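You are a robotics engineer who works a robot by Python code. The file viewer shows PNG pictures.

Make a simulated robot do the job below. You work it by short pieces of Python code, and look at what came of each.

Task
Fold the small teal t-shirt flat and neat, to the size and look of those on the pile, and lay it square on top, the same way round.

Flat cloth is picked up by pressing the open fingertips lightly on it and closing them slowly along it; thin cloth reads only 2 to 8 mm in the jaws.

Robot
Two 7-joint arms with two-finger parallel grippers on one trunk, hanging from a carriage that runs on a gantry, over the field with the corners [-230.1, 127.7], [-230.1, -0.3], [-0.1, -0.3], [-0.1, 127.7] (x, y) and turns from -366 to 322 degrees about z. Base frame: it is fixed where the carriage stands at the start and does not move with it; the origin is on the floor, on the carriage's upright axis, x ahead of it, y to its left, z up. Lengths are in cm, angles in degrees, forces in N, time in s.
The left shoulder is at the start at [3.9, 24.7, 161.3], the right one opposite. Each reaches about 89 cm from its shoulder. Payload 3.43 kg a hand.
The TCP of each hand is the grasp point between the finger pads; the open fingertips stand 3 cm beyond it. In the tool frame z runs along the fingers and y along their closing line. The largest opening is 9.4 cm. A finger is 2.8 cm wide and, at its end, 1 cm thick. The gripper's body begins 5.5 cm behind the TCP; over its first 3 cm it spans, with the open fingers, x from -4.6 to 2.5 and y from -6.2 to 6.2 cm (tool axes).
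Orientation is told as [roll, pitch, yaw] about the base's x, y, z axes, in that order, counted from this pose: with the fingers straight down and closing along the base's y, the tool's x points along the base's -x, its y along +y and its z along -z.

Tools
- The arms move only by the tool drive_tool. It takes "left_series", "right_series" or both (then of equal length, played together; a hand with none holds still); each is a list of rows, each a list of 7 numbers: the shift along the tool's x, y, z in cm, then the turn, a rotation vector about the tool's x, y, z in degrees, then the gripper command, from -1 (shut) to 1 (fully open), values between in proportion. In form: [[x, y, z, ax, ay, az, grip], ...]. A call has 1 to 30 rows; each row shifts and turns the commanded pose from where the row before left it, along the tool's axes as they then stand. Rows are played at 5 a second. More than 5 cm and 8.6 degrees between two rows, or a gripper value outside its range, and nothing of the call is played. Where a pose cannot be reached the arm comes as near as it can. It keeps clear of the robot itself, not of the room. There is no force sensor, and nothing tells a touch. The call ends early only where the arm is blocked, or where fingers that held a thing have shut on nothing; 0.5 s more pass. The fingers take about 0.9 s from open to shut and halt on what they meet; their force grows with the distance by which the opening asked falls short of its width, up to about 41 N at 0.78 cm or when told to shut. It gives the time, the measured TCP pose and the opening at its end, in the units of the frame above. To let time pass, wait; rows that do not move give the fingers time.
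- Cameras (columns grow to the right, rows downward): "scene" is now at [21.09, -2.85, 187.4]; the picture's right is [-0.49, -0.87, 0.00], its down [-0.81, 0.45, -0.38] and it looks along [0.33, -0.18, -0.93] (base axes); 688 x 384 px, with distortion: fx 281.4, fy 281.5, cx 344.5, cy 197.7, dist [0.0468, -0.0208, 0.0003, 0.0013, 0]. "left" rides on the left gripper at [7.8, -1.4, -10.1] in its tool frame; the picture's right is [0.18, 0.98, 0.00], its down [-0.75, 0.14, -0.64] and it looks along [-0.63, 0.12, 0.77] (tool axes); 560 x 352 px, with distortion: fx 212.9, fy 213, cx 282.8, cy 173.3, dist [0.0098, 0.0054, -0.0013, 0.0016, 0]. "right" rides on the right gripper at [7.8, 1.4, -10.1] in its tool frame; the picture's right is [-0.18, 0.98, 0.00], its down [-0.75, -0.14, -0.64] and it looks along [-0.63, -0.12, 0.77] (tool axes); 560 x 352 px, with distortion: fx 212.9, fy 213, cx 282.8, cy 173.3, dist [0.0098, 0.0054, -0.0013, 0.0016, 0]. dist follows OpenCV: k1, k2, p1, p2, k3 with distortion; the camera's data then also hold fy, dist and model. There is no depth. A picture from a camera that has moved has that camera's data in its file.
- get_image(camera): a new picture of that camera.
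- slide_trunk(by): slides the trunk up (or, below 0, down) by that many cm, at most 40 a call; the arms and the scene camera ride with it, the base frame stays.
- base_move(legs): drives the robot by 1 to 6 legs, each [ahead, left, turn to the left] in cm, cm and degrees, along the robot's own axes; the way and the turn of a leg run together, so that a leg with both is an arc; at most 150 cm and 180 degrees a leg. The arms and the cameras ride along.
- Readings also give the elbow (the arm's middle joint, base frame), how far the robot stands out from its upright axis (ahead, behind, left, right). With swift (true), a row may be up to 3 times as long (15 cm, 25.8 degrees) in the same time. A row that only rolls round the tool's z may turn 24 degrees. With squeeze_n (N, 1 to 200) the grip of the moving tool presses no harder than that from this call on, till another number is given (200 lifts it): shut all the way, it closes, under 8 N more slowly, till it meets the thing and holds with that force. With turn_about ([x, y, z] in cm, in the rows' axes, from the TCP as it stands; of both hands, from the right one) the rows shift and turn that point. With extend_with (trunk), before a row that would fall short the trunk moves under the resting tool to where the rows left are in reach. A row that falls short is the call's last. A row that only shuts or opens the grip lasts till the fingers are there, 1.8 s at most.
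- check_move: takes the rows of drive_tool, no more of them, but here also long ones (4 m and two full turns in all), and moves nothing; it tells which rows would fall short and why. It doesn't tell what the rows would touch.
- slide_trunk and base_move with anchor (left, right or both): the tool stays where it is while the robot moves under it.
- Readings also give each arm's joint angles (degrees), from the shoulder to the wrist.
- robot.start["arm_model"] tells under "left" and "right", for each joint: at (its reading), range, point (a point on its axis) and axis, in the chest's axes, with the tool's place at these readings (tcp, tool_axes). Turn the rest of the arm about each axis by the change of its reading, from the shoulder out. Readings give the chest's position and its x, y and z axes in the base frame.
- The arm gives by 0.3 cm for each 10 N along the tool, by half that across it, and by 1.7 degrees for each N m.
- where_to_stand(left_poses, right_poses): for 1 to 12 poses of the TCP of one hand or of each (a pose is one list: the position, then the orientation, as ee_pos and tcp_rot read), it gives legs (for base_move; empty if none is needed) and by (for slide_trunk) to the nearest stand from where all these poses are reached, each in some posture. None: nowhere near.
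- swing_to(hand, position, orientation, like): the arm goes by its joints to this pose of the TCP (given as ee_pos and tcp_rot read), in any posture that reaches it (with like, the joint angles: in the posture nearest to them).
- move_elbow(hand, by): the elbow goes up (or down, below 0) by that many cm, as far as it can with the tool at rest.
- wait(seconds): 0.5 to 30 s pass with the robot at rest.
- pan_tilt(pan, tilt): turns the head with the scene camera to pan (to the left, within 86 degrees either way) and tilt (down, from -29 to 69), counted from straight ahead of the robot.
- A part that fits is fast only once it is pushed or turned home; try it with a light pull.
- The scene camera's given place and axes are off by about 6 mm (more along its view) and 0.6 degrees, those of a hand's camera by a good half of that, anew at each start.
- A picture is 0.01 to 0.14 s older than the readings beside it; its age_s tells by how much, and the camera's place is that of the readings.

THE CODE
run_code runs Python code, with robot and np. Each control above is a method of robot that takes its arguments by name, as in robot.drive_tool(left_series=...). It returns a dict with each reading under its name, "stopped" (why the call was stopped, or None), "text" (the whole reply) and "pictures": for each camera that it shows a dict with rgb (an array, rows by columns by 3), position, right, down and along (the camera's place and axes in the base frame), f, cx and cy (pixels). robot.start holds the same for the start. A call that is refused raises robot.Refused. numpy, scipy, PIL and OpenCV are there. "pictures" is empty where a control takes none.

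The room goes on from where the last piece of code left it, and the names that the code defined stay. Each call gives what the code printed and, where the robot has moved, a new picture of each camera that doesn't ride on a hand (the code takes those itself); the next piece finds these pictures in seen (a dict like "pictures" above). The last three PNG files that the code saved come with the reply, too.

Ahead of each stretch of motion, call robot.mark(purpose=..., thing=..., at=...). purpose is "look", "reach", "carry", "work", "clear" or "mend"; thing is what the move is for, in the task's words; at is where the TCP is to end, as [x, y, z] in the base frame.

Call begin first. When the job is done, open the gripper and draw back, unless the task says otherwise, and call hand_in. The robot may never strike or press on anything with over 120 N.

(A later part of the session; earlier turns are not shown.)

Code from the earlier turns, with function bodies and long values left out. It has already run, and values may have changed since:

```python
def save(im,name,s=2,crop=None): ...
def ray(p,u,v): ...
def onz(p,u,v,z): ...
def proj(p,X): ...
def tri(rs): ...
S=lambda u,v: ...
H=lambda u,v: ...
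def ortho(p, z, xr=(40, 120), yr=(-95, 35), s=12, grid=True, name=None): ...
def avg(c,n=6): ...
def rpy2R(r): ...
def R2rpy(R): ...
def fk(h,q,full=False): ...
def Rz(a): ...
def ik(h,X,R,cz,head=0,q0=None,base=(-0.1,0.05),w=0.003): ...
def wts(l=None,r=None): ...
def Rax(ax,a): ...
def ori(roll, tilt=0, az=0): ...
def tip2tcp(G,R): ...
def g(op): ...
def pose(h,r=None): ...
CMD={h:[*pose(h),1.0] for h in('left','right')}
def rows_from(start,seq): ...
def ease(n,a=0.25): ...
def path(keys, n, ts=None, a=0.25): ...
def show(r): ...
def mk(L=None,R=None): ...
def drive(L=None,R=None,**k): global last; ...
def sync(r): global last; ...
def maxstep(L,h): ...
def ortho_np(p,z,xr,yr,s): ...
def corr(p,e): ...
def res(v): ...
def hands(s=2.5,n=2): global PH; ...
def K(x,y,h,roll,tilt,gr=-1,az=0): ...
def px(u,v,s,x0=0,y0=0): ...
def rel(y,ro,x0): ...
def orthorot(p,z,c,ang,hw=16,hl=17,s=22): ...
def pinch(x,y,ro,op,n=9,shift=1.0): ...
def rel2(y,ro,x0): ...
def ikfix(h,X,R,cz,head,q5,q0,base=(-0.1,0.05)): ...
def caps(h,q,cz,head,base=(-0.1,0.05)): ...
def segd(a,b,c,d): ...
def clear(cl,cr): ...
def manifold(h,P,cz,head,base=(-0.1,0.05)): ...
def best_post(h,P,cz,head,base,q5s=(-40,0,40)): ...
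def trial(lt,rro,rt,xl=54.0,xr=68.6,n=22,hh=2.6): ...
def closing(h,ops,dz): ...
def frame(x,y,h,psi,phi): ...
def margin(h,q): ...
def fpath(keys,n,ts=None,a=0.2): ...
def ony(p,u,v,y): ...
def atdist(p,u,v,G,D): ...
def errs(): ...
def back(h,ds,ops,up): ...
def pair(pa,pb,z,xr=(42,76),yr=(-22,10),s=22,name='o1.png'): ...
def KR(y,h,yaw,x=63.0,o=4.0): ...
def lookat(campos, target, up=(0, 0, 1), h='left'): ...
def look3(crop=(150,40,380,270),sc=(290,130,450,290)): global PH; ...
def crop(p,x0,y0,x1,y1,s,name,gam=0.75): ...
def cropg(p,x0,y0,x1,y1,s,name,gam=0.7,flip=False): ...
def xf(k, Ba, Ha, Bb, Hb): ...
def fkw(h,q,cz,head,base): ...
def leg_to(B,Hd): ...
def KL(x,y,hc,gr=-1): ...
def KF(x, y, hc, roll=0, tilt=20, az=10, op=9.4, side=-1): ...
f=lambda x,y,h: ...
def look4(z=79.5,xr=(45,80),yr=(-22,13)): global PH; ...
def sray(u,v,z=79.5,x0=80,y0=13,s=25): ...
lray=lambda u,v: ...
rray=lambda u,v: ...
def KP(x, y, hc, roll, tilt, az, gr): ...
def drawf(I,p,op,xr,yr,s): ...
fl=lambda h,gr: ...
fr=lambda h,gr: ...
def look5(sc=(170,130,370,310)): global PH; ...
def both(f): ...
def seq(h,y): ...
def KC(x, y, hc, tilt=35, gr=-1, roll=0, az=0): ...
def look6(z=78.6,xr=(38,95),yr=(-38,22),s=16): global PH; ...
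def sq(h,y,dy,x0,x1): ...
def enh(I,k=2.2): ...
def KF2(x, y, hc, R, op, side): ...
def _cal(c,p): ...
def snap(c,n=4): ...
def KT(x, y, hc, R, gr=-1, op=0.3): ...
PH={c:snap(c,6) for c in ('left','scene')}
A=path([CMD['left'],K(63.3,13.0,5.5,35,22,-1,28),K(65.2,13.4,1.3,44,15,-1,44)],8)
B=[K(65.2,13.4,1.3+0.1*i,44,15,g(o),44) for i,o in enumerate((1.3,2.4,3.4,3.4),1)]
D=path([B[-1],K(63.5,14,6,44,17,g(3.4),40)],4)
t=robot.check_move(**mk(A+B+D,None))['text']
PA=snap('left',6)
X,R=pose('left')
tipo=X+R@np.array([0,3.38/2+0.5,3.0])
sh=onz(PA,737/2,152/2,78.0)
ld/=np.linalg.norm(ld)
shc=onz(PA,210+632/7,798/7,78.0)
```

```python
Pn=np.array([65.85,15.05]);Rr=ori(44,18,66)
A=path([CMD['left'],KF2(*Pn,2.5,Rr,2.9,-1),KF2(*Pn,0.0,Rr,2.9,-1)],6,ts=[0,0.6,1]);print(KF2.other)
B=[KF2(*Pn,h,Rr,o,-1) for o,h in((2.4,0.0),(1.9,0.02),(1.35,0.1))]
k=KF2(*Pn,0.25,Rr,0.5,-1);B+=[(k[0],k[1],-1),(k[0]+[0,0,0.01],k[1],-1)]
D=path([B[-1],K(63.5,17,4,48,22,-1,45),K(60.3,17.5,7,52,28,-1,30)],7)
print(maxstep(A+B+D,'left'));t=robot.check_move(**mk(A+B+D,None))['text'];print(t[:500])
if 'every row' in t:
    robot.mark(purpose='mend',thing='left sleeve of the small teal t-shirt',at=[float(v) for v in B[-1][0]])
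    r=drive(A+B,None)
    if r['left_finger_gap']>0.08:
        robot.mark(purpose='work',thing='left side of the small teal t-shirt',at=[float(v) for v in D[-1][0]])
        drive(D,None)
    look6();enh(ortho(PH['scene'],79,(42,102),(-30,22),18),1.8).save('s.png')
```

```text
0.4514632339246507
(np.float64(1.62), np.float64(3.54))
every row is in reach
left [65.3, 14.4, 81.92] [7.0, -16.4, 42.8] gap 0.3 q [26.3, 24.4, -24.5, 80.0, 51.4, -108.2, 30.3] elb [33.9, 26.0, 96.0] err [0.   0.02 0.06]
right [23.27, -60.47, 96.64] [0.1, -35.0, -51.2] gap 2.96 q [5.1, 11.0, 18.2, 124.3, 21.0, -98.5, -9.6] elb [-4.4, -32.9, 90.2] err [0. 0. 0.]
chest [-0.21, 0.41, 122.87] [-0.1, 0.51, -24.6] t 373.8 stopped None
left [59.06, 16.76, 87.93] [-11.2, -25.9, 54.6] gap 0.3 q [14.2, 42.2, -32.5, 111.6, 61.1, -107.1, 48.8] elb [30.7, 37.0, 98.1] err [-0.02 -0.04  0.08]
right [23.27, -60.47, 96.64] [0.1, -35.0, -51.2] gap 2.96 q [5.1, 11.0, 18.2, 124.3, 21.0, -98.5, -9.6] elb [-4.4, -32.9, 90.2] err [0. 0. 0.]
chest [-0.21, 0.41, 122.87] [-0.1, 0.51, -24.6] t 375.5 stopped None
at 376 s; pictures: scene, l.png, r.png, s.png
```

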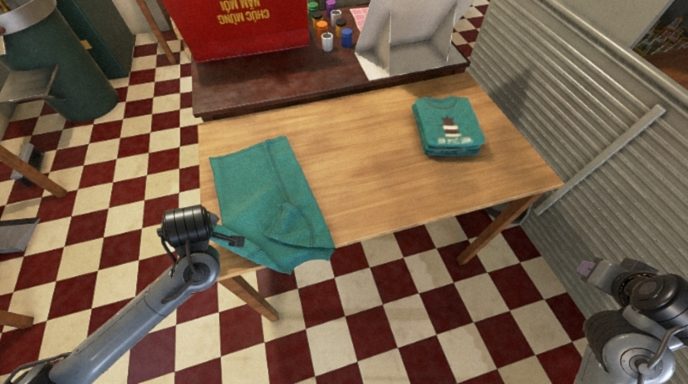

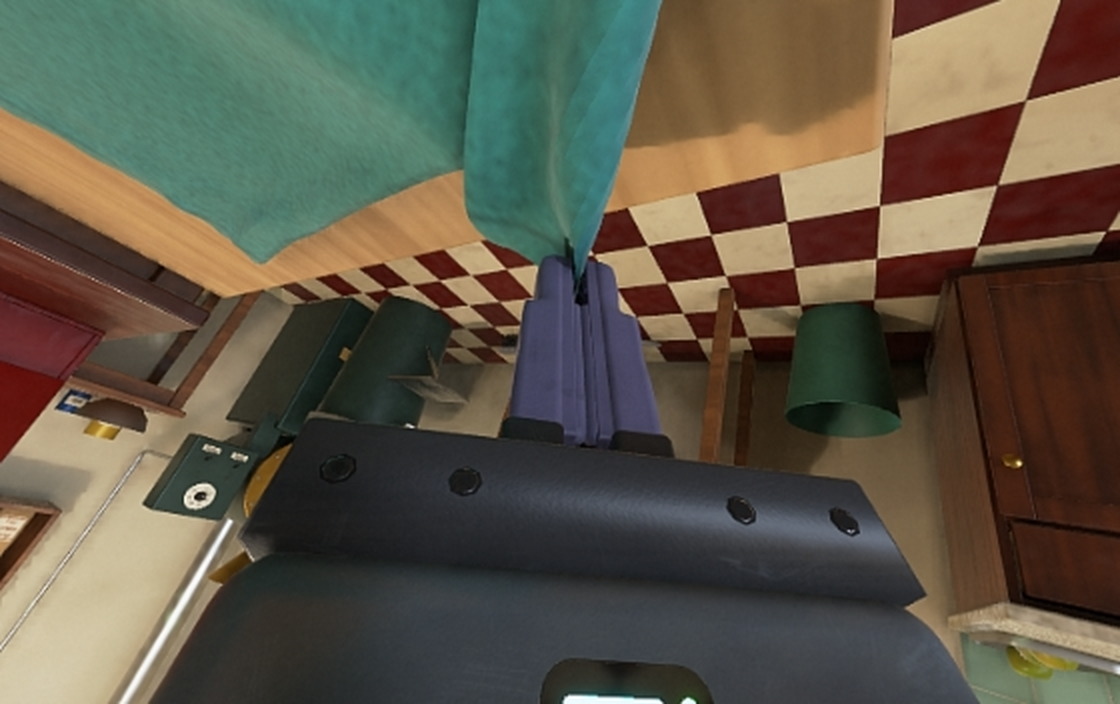

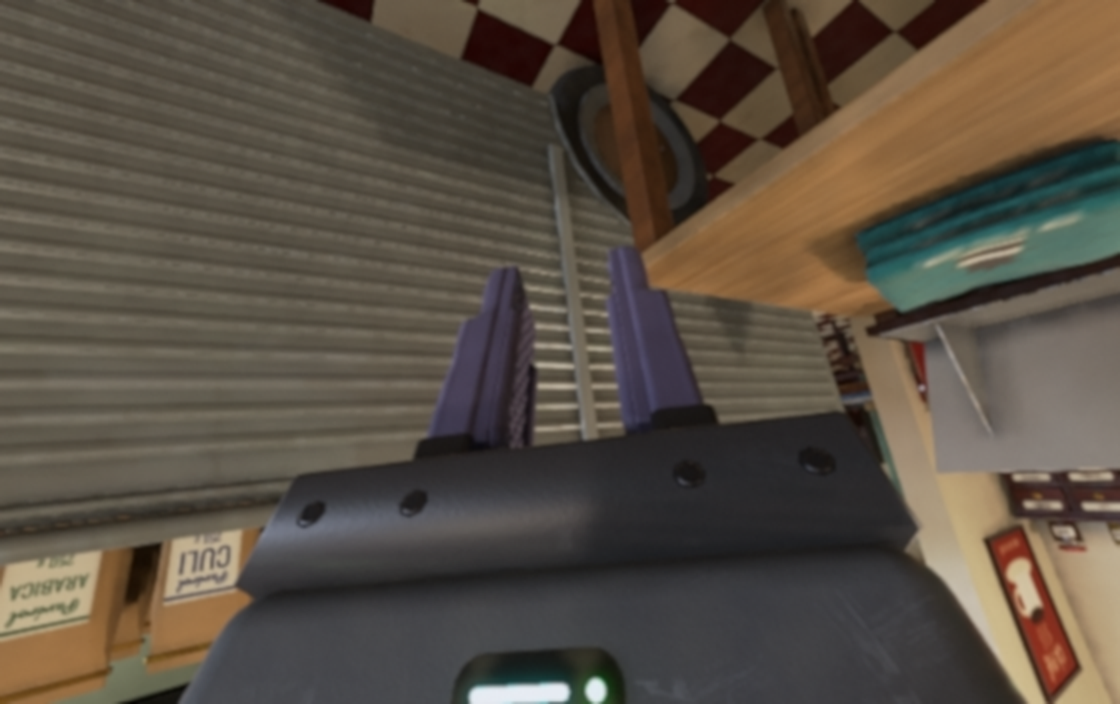

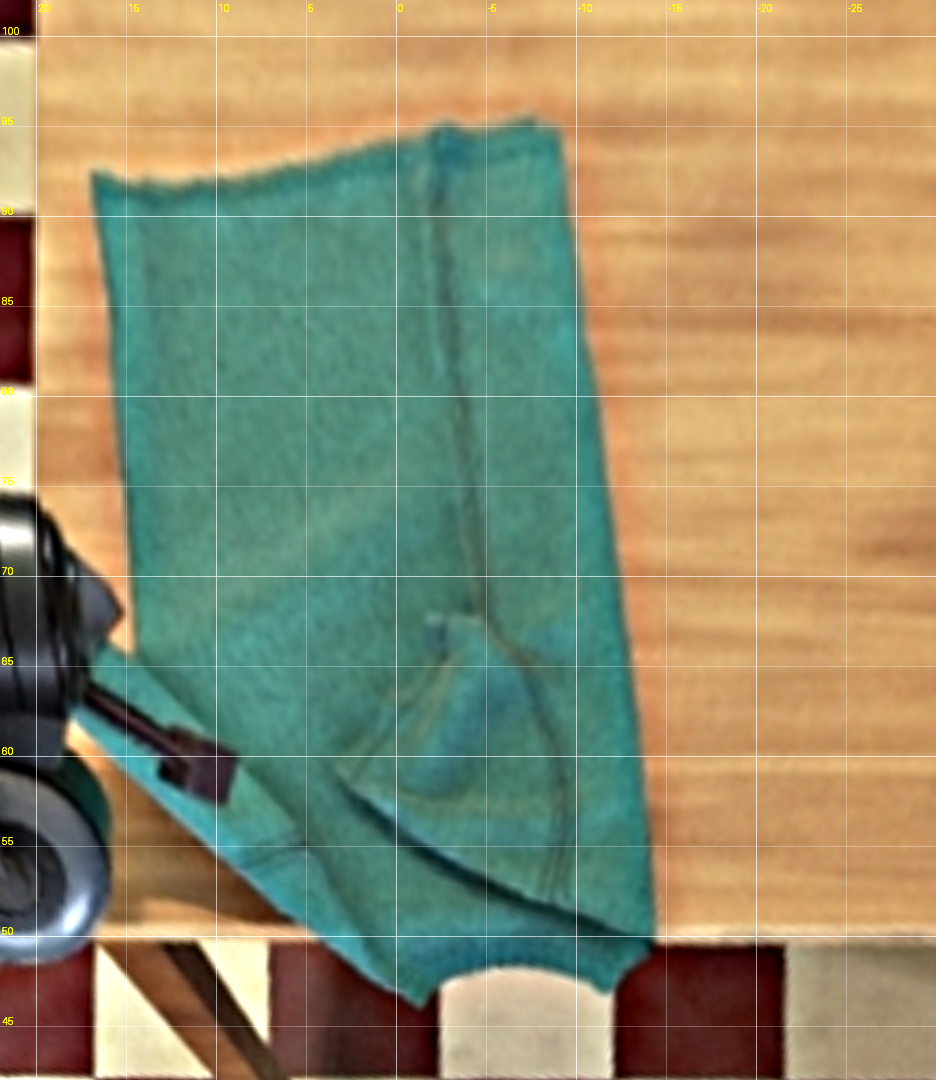

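```python
def ST(s,t,o=(46.5,-6.5),a=7.0):
    c,sn=np.cos(np.radians(a)),np.sin(np.radians(a));return o[0]+c*s-sn*t,o[1]+sn*s+c*t
D=path([CMD['left'],K(*ST(13.0,24.5),7.5,50,32,-1,25),K(*ST(13.0,19),12.0,28,40,-1,12),K(*ST(13.3,11),14.5,7,45,-1,7)],12)
print(maxstep(D,'left'));t=robot.check_move(**mk(D,None))['text'];print(t[:500])
if 'every row' in t:
    robot.mark(purpose='work',thing='left side of the small teal t-shirt',at=[float(v) for v in D[-1][0]])
    drive(D,None)
    look6();enh(ortho(PH['scene'],79,(42,102),(-30,22),18),1.8).save('s.png')
```

```text
(np.float64(2.67), np.float64(6.92))
every row is in reach
left [56.3, 5.77, 94.91] [-0.4, -45.1, 7.5] gap 0.3 q [26.7, 48.9, -52.7, 126.1, 35.6, -98.7, 50.6] elb [34.9, 37.8, 102.2] err [ 0.05 -0.01  0.09]
right [23.26, -60.49, 96.65] [0.1, -35.0, -51.2] gap 2.96 q [5.1, 11.0, 18.2, 124.3, 21.0, -98.5, -9.6] elb [-4.4, -32.9, 90.2] err [-0.01 -0.02  0.01]
chest [-0.22, 0.39, 122.89] [-0.11, 0.51, -24.6] t 378.7 stopped None
at 379 s; pictures: scene, l.png, r.png, s.png
```

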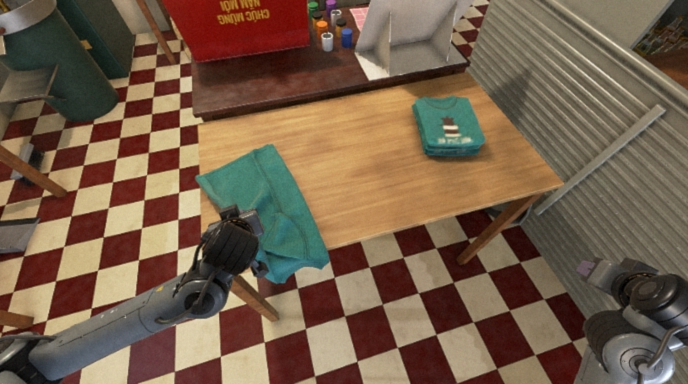

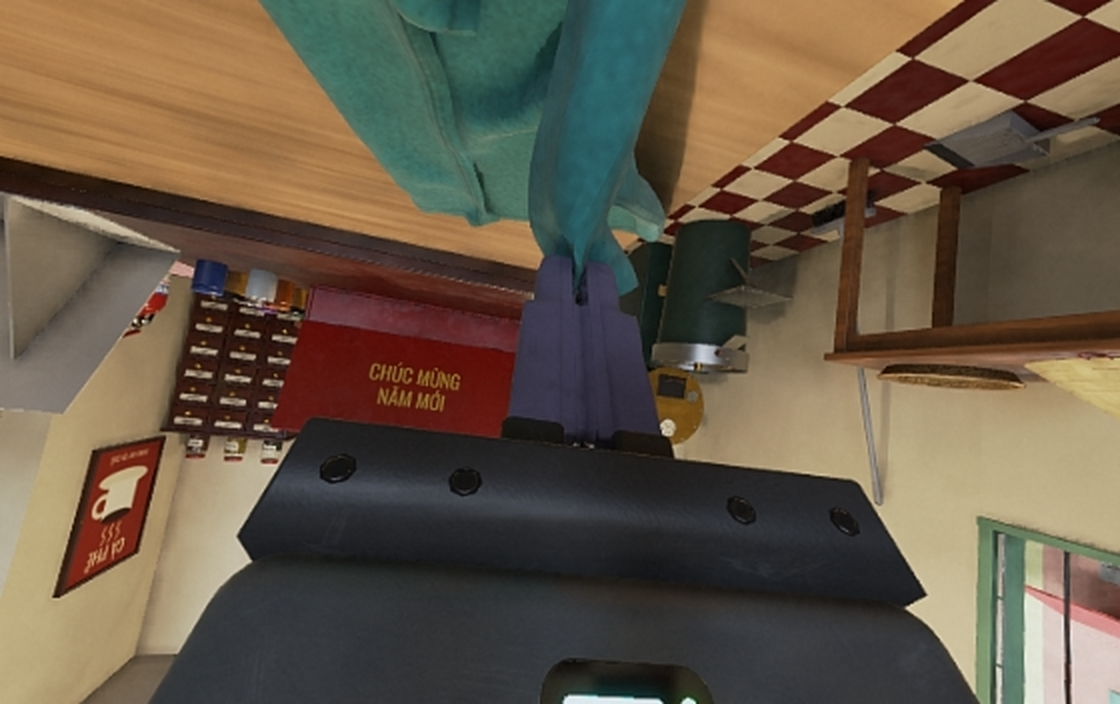

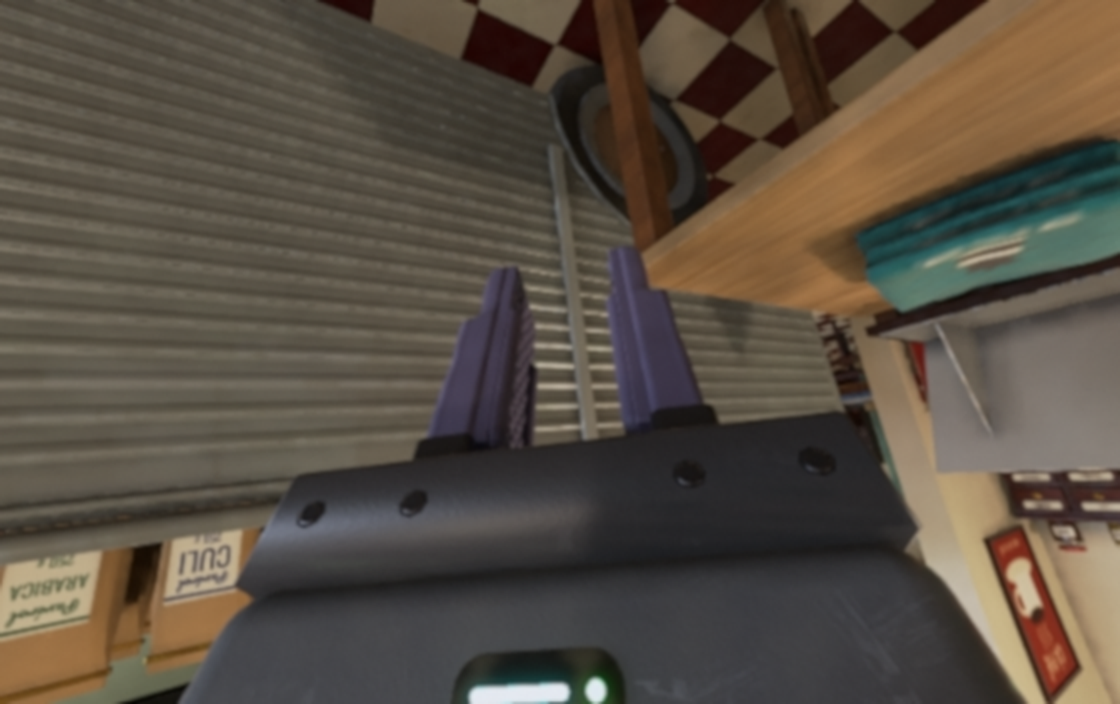

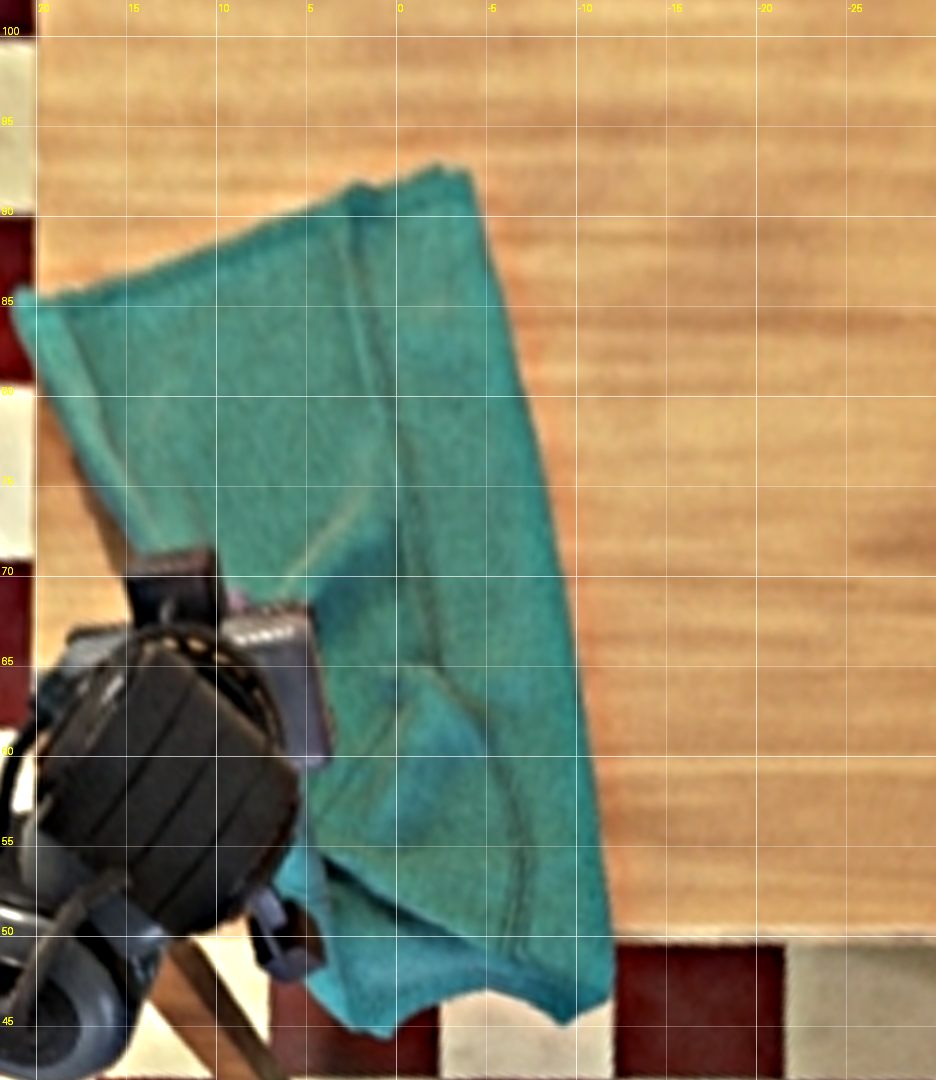

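```python
o2=(43.8,-4.3);a2=9.5
D=path([CMD['left'],K(*ST(14.5,2.5,o2,a2),11.5,-20,40,-1,8),K(*ST(14.3,-2.8,o2,a2),5.5,-42,34,-1,10)],11)
print(maxstep(D,'left'));t=robot.check_move(**mk(D,None))['text'];print(t[:500])
if 'every row' in t:
    robot.mark(purpose='work',thing='left side of the small teal t-shirt',at=[float(v) for v in D[-1][0]])
    drive(D,None)
    look6();enh(ortho(PH['scene'],79,(40,100),(-26,26),18),1.8).save('s.png')
```

```text
(np.float64(1.89), np.float64(6.2))
every row is in reach
left [56.7, -4.99, 86.24] [28.1, -20.1, -47.0] gap 0.27 q [26.1, 25.2, -47.4, 104.0, 18.4, -97.5, 8.0] elb [33.1, 25.9, 95.4] err [-0.01  0.    0.05]
right [23.26, -60.46, 96.63] [0.1, -35.0, -51.2] gap 2.96 q [5.1, 11.0, 18.2, 124.3, 21.0, -98.5, -9.6] elb [-4.4, -32.9, 90.2] err [-0.01  0.01 -0.01]
chest [-0.22, 0.42, 122.89] [-0.11, 0.51, -24.6] t 381.7 stopped None
at 382 s; pictures: scene, l.png, r.png, s.png
```

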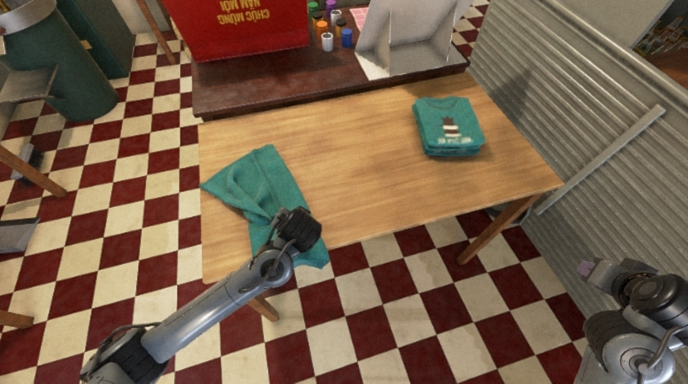

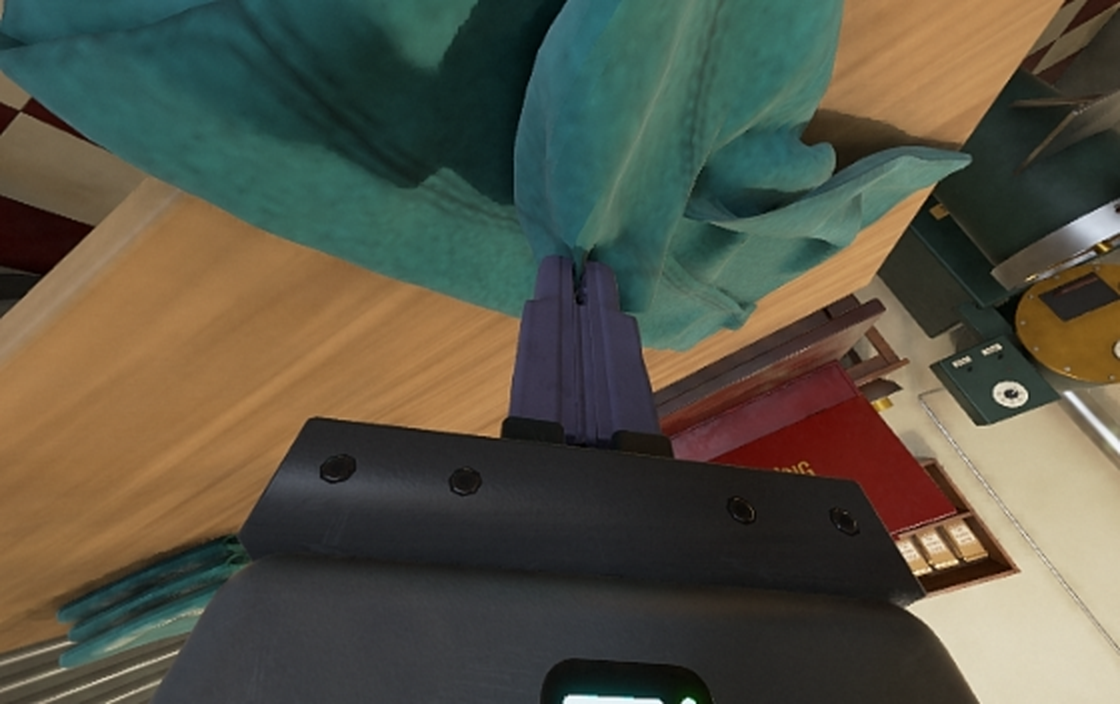

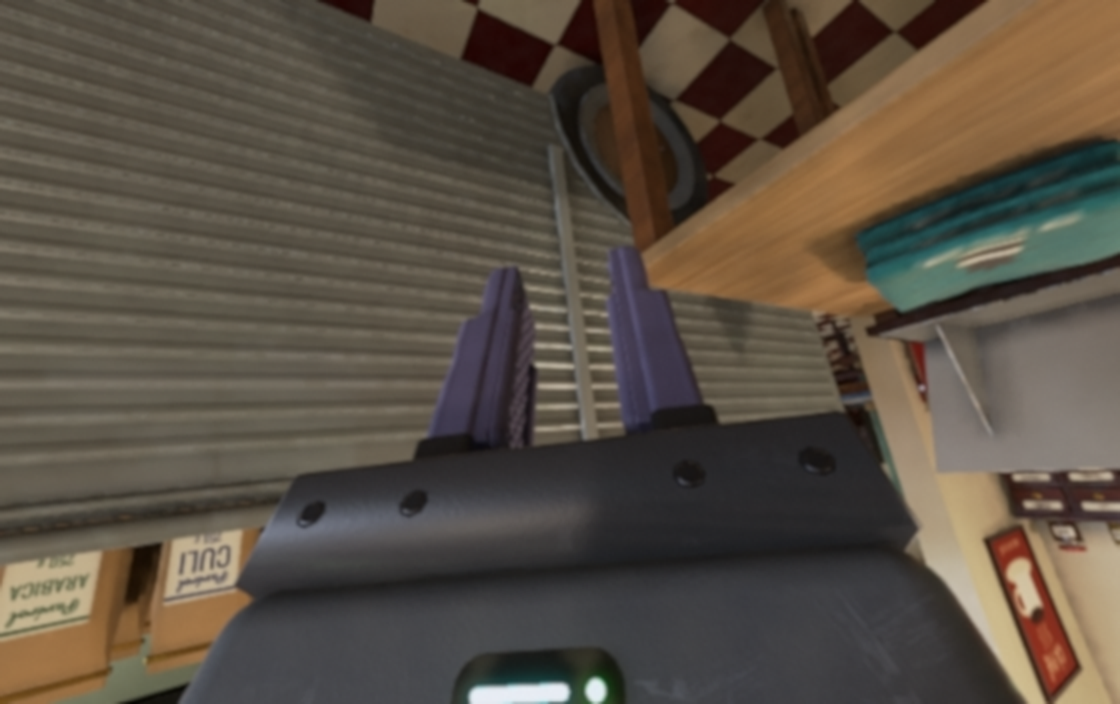

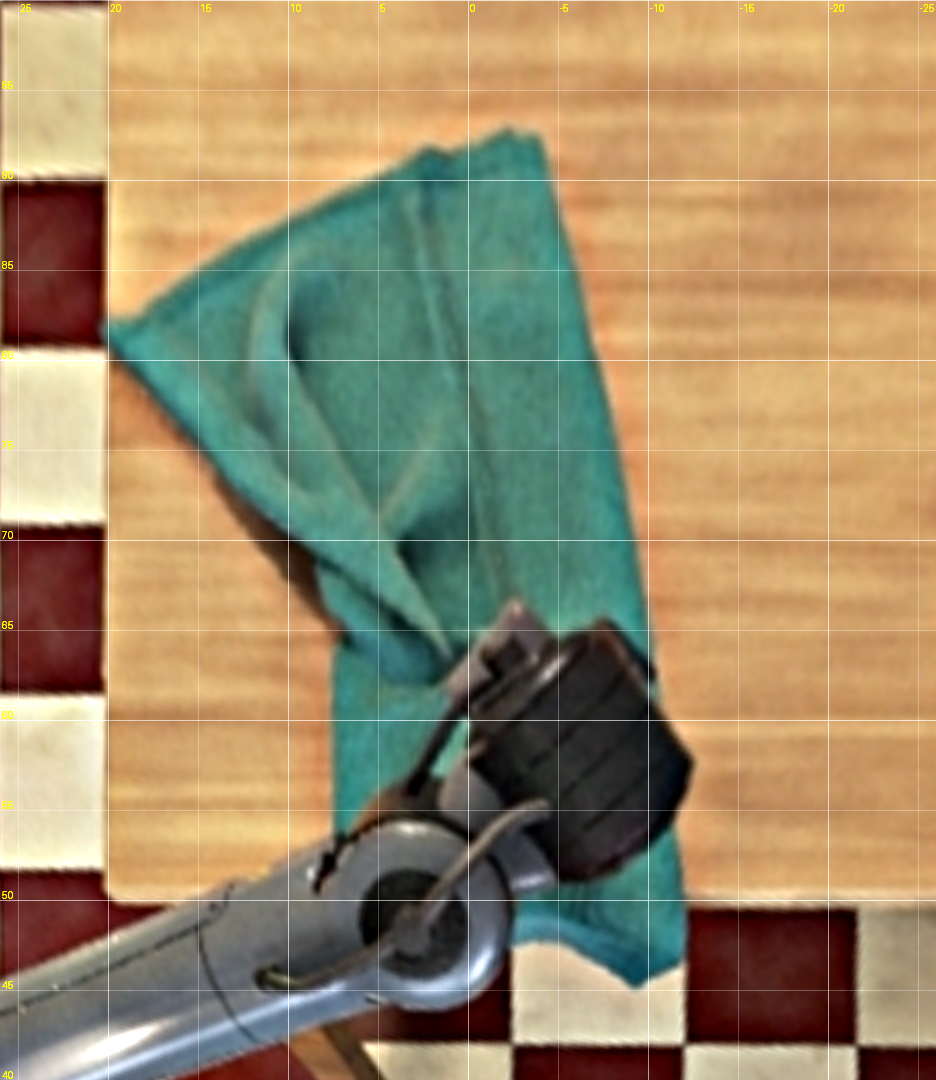

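```python
x_,y_=ST(13.8,-4.2,o2,a2)
A=path([CMD['left'],K(x_,y_,2.1,-48,35,-1,12)],4)
B=[K(x_-0.1*i,y_,2.1+0.12*i,-48,35,g(o),12) for i,o in enumerate((1.3,2.2,2.6,2.6),1)]
D=path([B[-1],K(x_-2.5,y_-1,8,-42,35,g(2.8),8),K(70,17,12,15,36,g(3.5),10)],16,ts=[0,0.25,1])
print(maxstep(A+B+D,'left'));t=robot.check_move(**mk(A+B+D,None))['text'];print(t[:500])
if 'every row' in t:
    robot.mark(purpose='work',thing='left side of the small teal t-shirt',at=[float(v) for v in A[-1][0]])
    drive(A+B,None)
    robot.mark(purpose='reach',thing='left hem corner of the small teal t-shirt',at=[80,17,81.5])
    drive(D,None)
    look6();enh(ortho(PH['scene'],79,(40,100),(-26,26),18),1.8).save('s.png')
```

```text
(np.float64(4.49), np.float64(5.83))
every row is in reach
left [56.07, -6.54, 83.27] [31.1, -16.8, -52.7] gap 2.58 q [27.5, 24.3, -52.2, 99.6, 16.1, -94.9, 8.1] elb [33.4, 25.1, 95.5] err [ 0.05 -0.02  0.03]
right [23.27, -60.48, 96.64] [0.1, -35.0, -51.2] gap 2.96 q [5.1, 11.0, 18.2, 124.3, 21.0, -98.5, -9.6] elb [-4.4, -32.9, 90.2] err [ 0.   -0.01  0.  ]
chest [-0.21, 0.4, 122.89] [-0.1, 0.51, -24.6] t 383.9 stopped None
left [68.27, 16.72, 92.64] [-3.4, -35.6, 16.1] gap 3.46 q [14.7, 21.5, -4.4, 105.3, 39.7, -90.3, 4.3] elb [28.7, 27.7, 93.1] err [0.01 0.03 0.01]
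right [23.27, -60.47, 96.63] [0.1, -35.0, -51.2] gap 2.96 q [5.1, 11.0, 18.2, 124.3, 21.0, -98.5, -9.6] elb [-4.4, -32.9, 90.2] err [ 0.    0.   -0.01]
chest [-0.21, 0.41, 122.86] [-0.1, 0.51, -24.6] t 387.5 stopped None
at 387 s; pictures: scene, l.png, r.png, s.png
```

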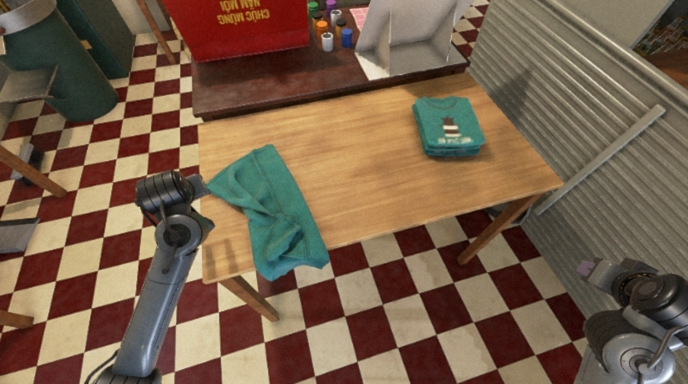

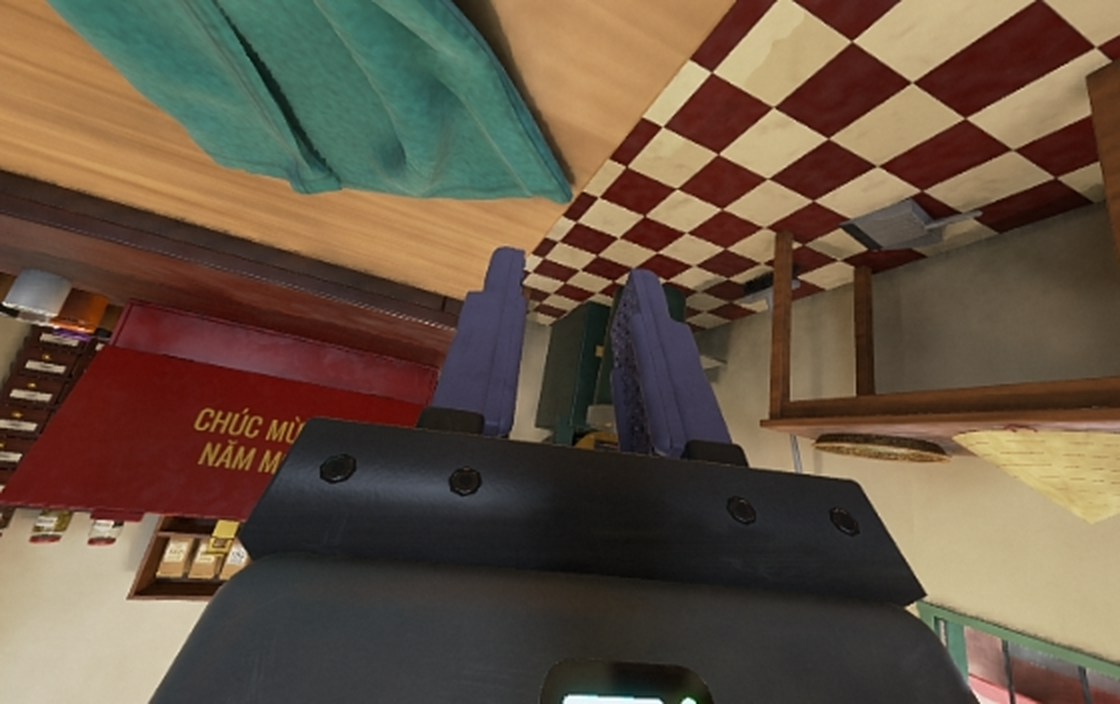

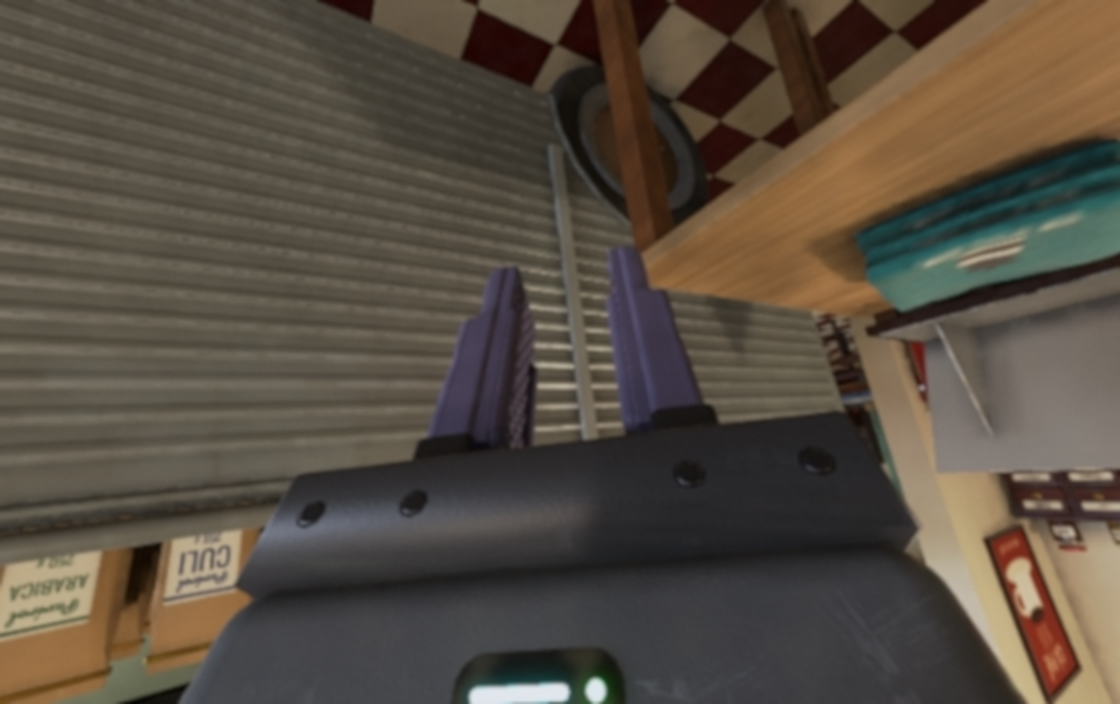

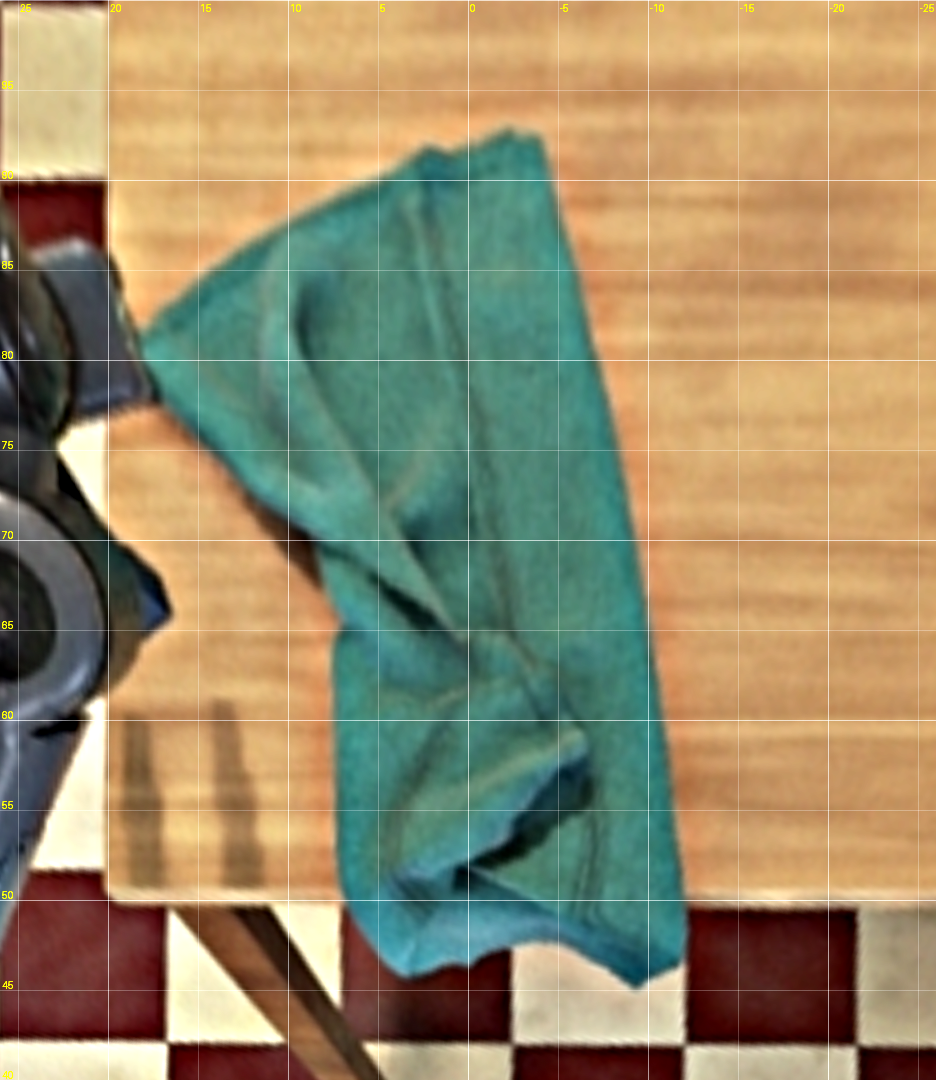

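```python
print([onz(PH['left'],u/2,v/2,78.8)[:2].round(1).tolist() for u,v in((570,202),(545,150),(500,70),(460,0))])
D=path([CMD['left'],K(78.3,16.3,6,42,22,g(3.5),35)],6)
print(maxstep(D,'left'));t=robot.check_move(**mk(D,None))['text'];print(t[:500])
if 'every row' in t:
    robot.mark(purpose='reach',thing='left hem corner of the small teal t-shirt',at=[80,17,81.5])
    drive(D,None)
    r=robot.base_move(legs=[leg_to((-0.4,0.5),-48)],anchor='left');sync(r);show(r)
    look6();enh(ortho(PH['scene'],79,(40,100),(-26,26),18),1.8).save('s.png')
```

```text
[[81.7, 20.1], [77.8, 16.8], [74.0, 13.1], [71.7, 10.8]]
(np.float64(2.2), np.float64(6.15))
every row is in reach
left [77.44, 15.7, 86.98] [-2.7, -22.0, 42.5] gap 3.46 q [39.3, 16.2, -8.2, 62.6, 41.9, -88.8, 22.4] elb [38.3, 19.9, 99.5] err [ 0.06  0.04 -0.  ]
right [23.26, -60.48, 96.64] [0.1, -35.0, -51.2] gap 2.96 q [5.1, 11.0, 18.1, 124.3, 21.0, -98.5, -9.6] elb [-4.5, -32.9, 90.2] err [-0.01 -0.01  0.  ]
chest [-0.22, 0.4, 122.86] [-0.11, 0.51, -24.6] t 389.1 stopped None
left [77.42, 15.48, 87.0] [-2.7, -21.9, 42.4] gap 3.46 q [11.4, 31.5, 19.8, 84.3, 50.4, -97.9, 14.9] elb [40.0, 20.1, 95.7] err [0. 0. 0.]
right [-3.25, -64.84, 96.65] [0.1, -35.0, -74.7] gap 2.96 q [5.1, 11.0, 18.2, 124.3, 21.0, -98.5, -9.7] elb [-17.6, -28.5, 90.2] err [0. 0. 0.]
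chest [-0.48, 0.35, 122.86] [-0.68, 0.39, -47.6] t 392.9 stopped None
at 393 s; pictures: scene, l.png, r.png, s.png
```

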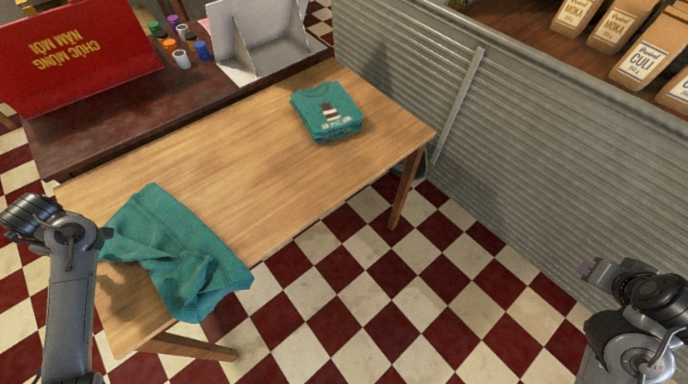

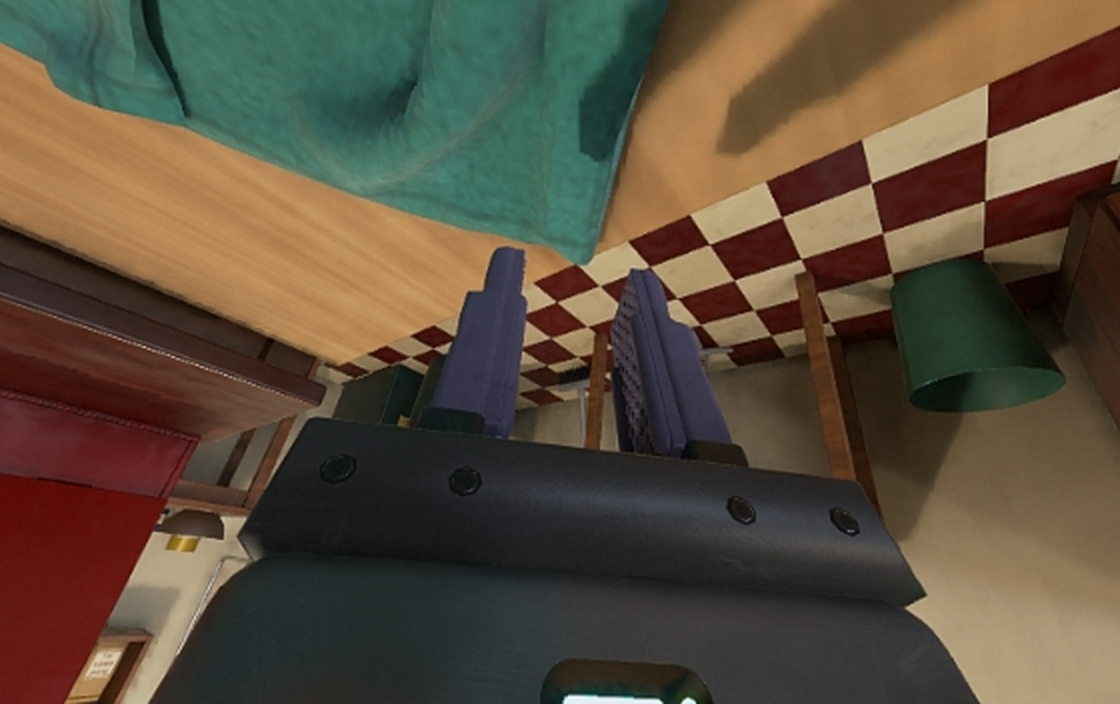

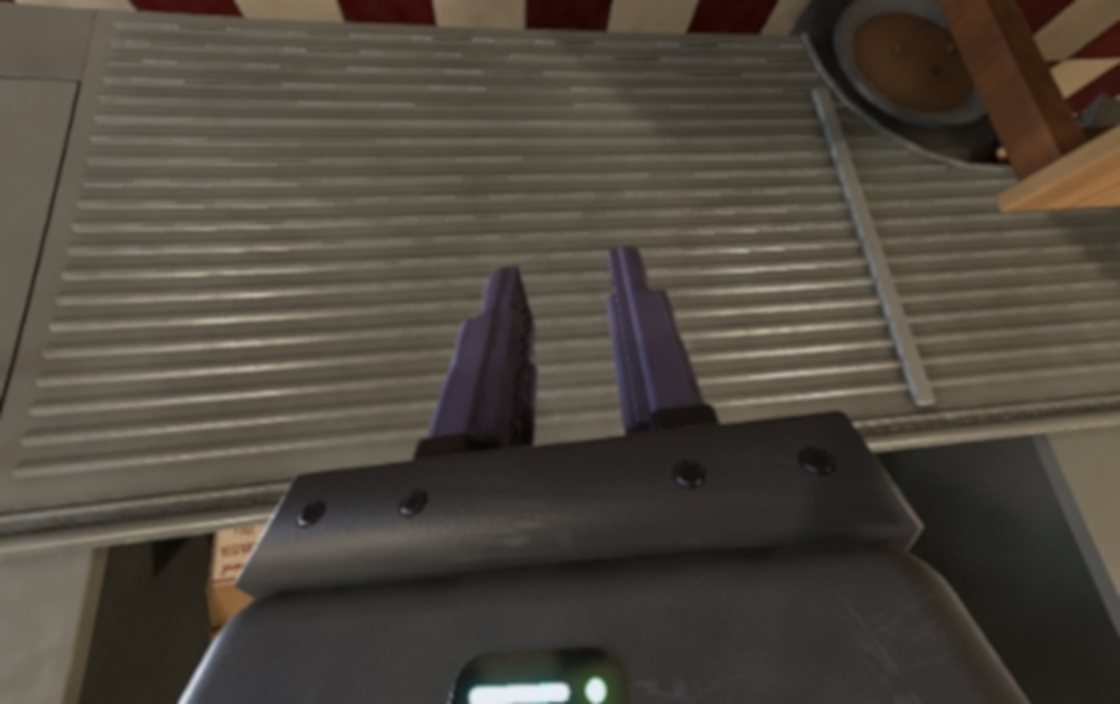

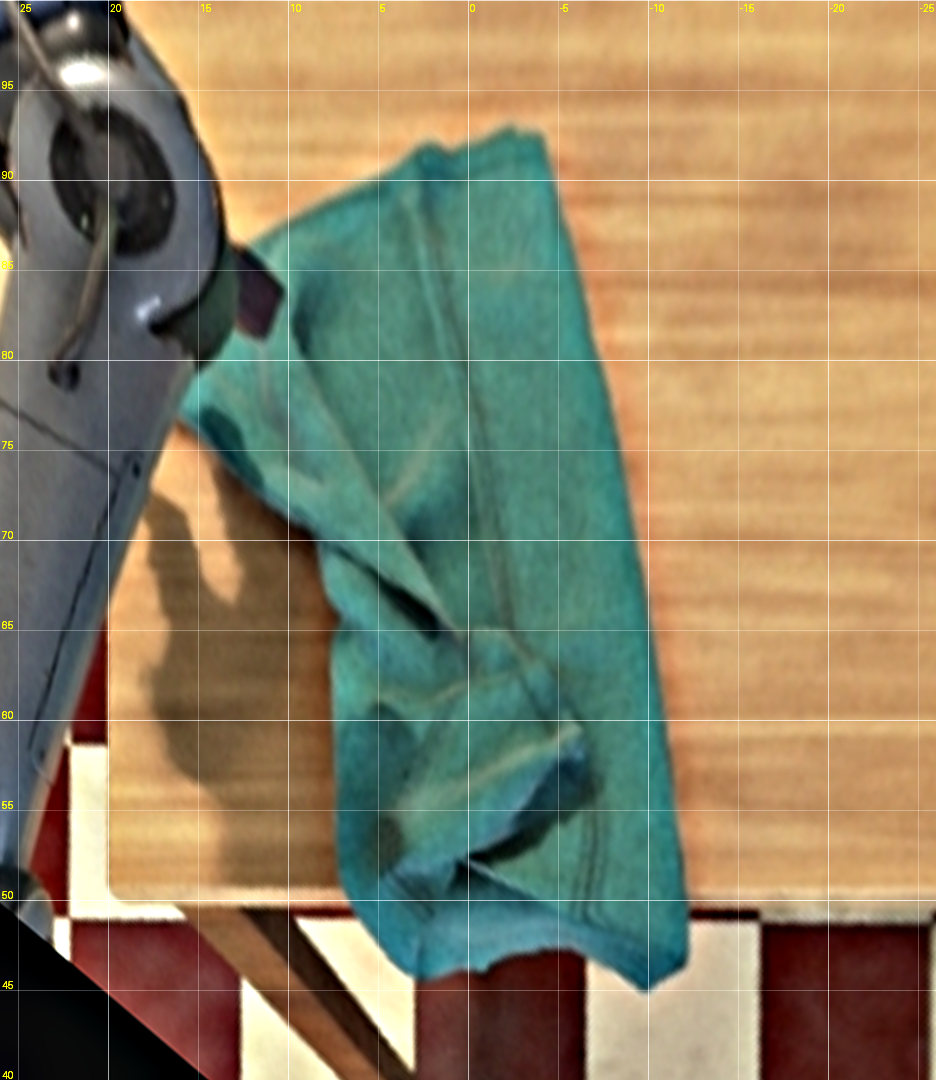

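```python
Pn=np.array([80.95,16.45]);Rr=ori(42,15,42)
A=path([CMD['left'],KF2(*Pn,2.5,Rr,3.5,-1),KF2(*Pn,-0.08,Rr,3.5,-1)],6,ts=[0,0.6,1])
B=[KF2(*Pn,h,Rr,o,-1) for o,h in((3.0,-0.08),(2.45,-0.08),(1.9,-0.08),(1.35,-0.06))]
k=KF2(*Pn,0.0,Rr,0.5,-1);B+=[(k[0],k[1],-1),(k[0]+[0,0,0.01],k[1],-1)]
D=path([B[-1],K(83.5,17,3.2,33,20,-1,30),K(87,14.5,6,20,26,-1,22),K(88.5,9.5,4.5,12,30,-1,25)],11)
print(maxstep(A+B+D,'left'));t=robot.check_move(**mk(A+B+D,None))['text'];print(t[:500])
if 'every row' in t:
    robot.mark(purpose='reach',thing='left hem corner of the small teal t-shirt',at=[float(v) for v in B[-1][0]])
    r=drive(A+B,None)
    if r['left_finger_gap']>0.08:
        robot.mark(purpose='work',thing='left side of the small teal t-shirt',at=[float(v) for v in D[-1][0]])
        drive(D,None)
    look6();enh(ortho(PH['scene'],79,(40,100),(-26,26),18),1.8).save('s.png')
```

```text
(np.float64(1.9), np.float64(4.73))
every row is in reach
left [80.27, 16.15, 81.5] [-0.3, -14.8, 42.0] gap 0.27 q [22.4, 27.4, 27.5, 65.7, 43.2, -89.7, 11.1] elb [42.2, 15.0, 96.7] err [0.06 0.03 0.03]
right [-3.21, -64.83, 96.64] [0.1, -35.0, -74.7] gap 2.96 q [5.1, 11.0, 18.2, 124.3, 21.0, -98.5, -9.6] elb [-17.6, -28.5, 90.2] err [ 0.04  0.01 -0.01]
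chest [-0.46, 0.36, 122.86] [-0.68, 0.39, -47.6] t 395.4 stopped None
left [87.14, 8.85, 85.31] [7.1, -29.3, 10.3] gap 0.27 q [28.8, 27.6, 18.4, 62.2, 30.2, -75.4, 1.7] elb [44.1, 12.5, 98.4] err [-0.   -0.02  0.01]
right [-3.22, -64.84, 96.64] [0.1, -35.0, -74.7] gap 2.96 q [5.1, 11.0, 18.2, 124.3, 21.0, -98.5, -9.6] elb [-17.6, -28.5, 90.2] err [ 0.03  0.   -0.01]
chest [-0.46, 0.36, 122.86] [-0.68, 0.39, -47.6] t 398.0 stopped None
at 398 s; pictures: scene, l.png, r.png, s.png
```

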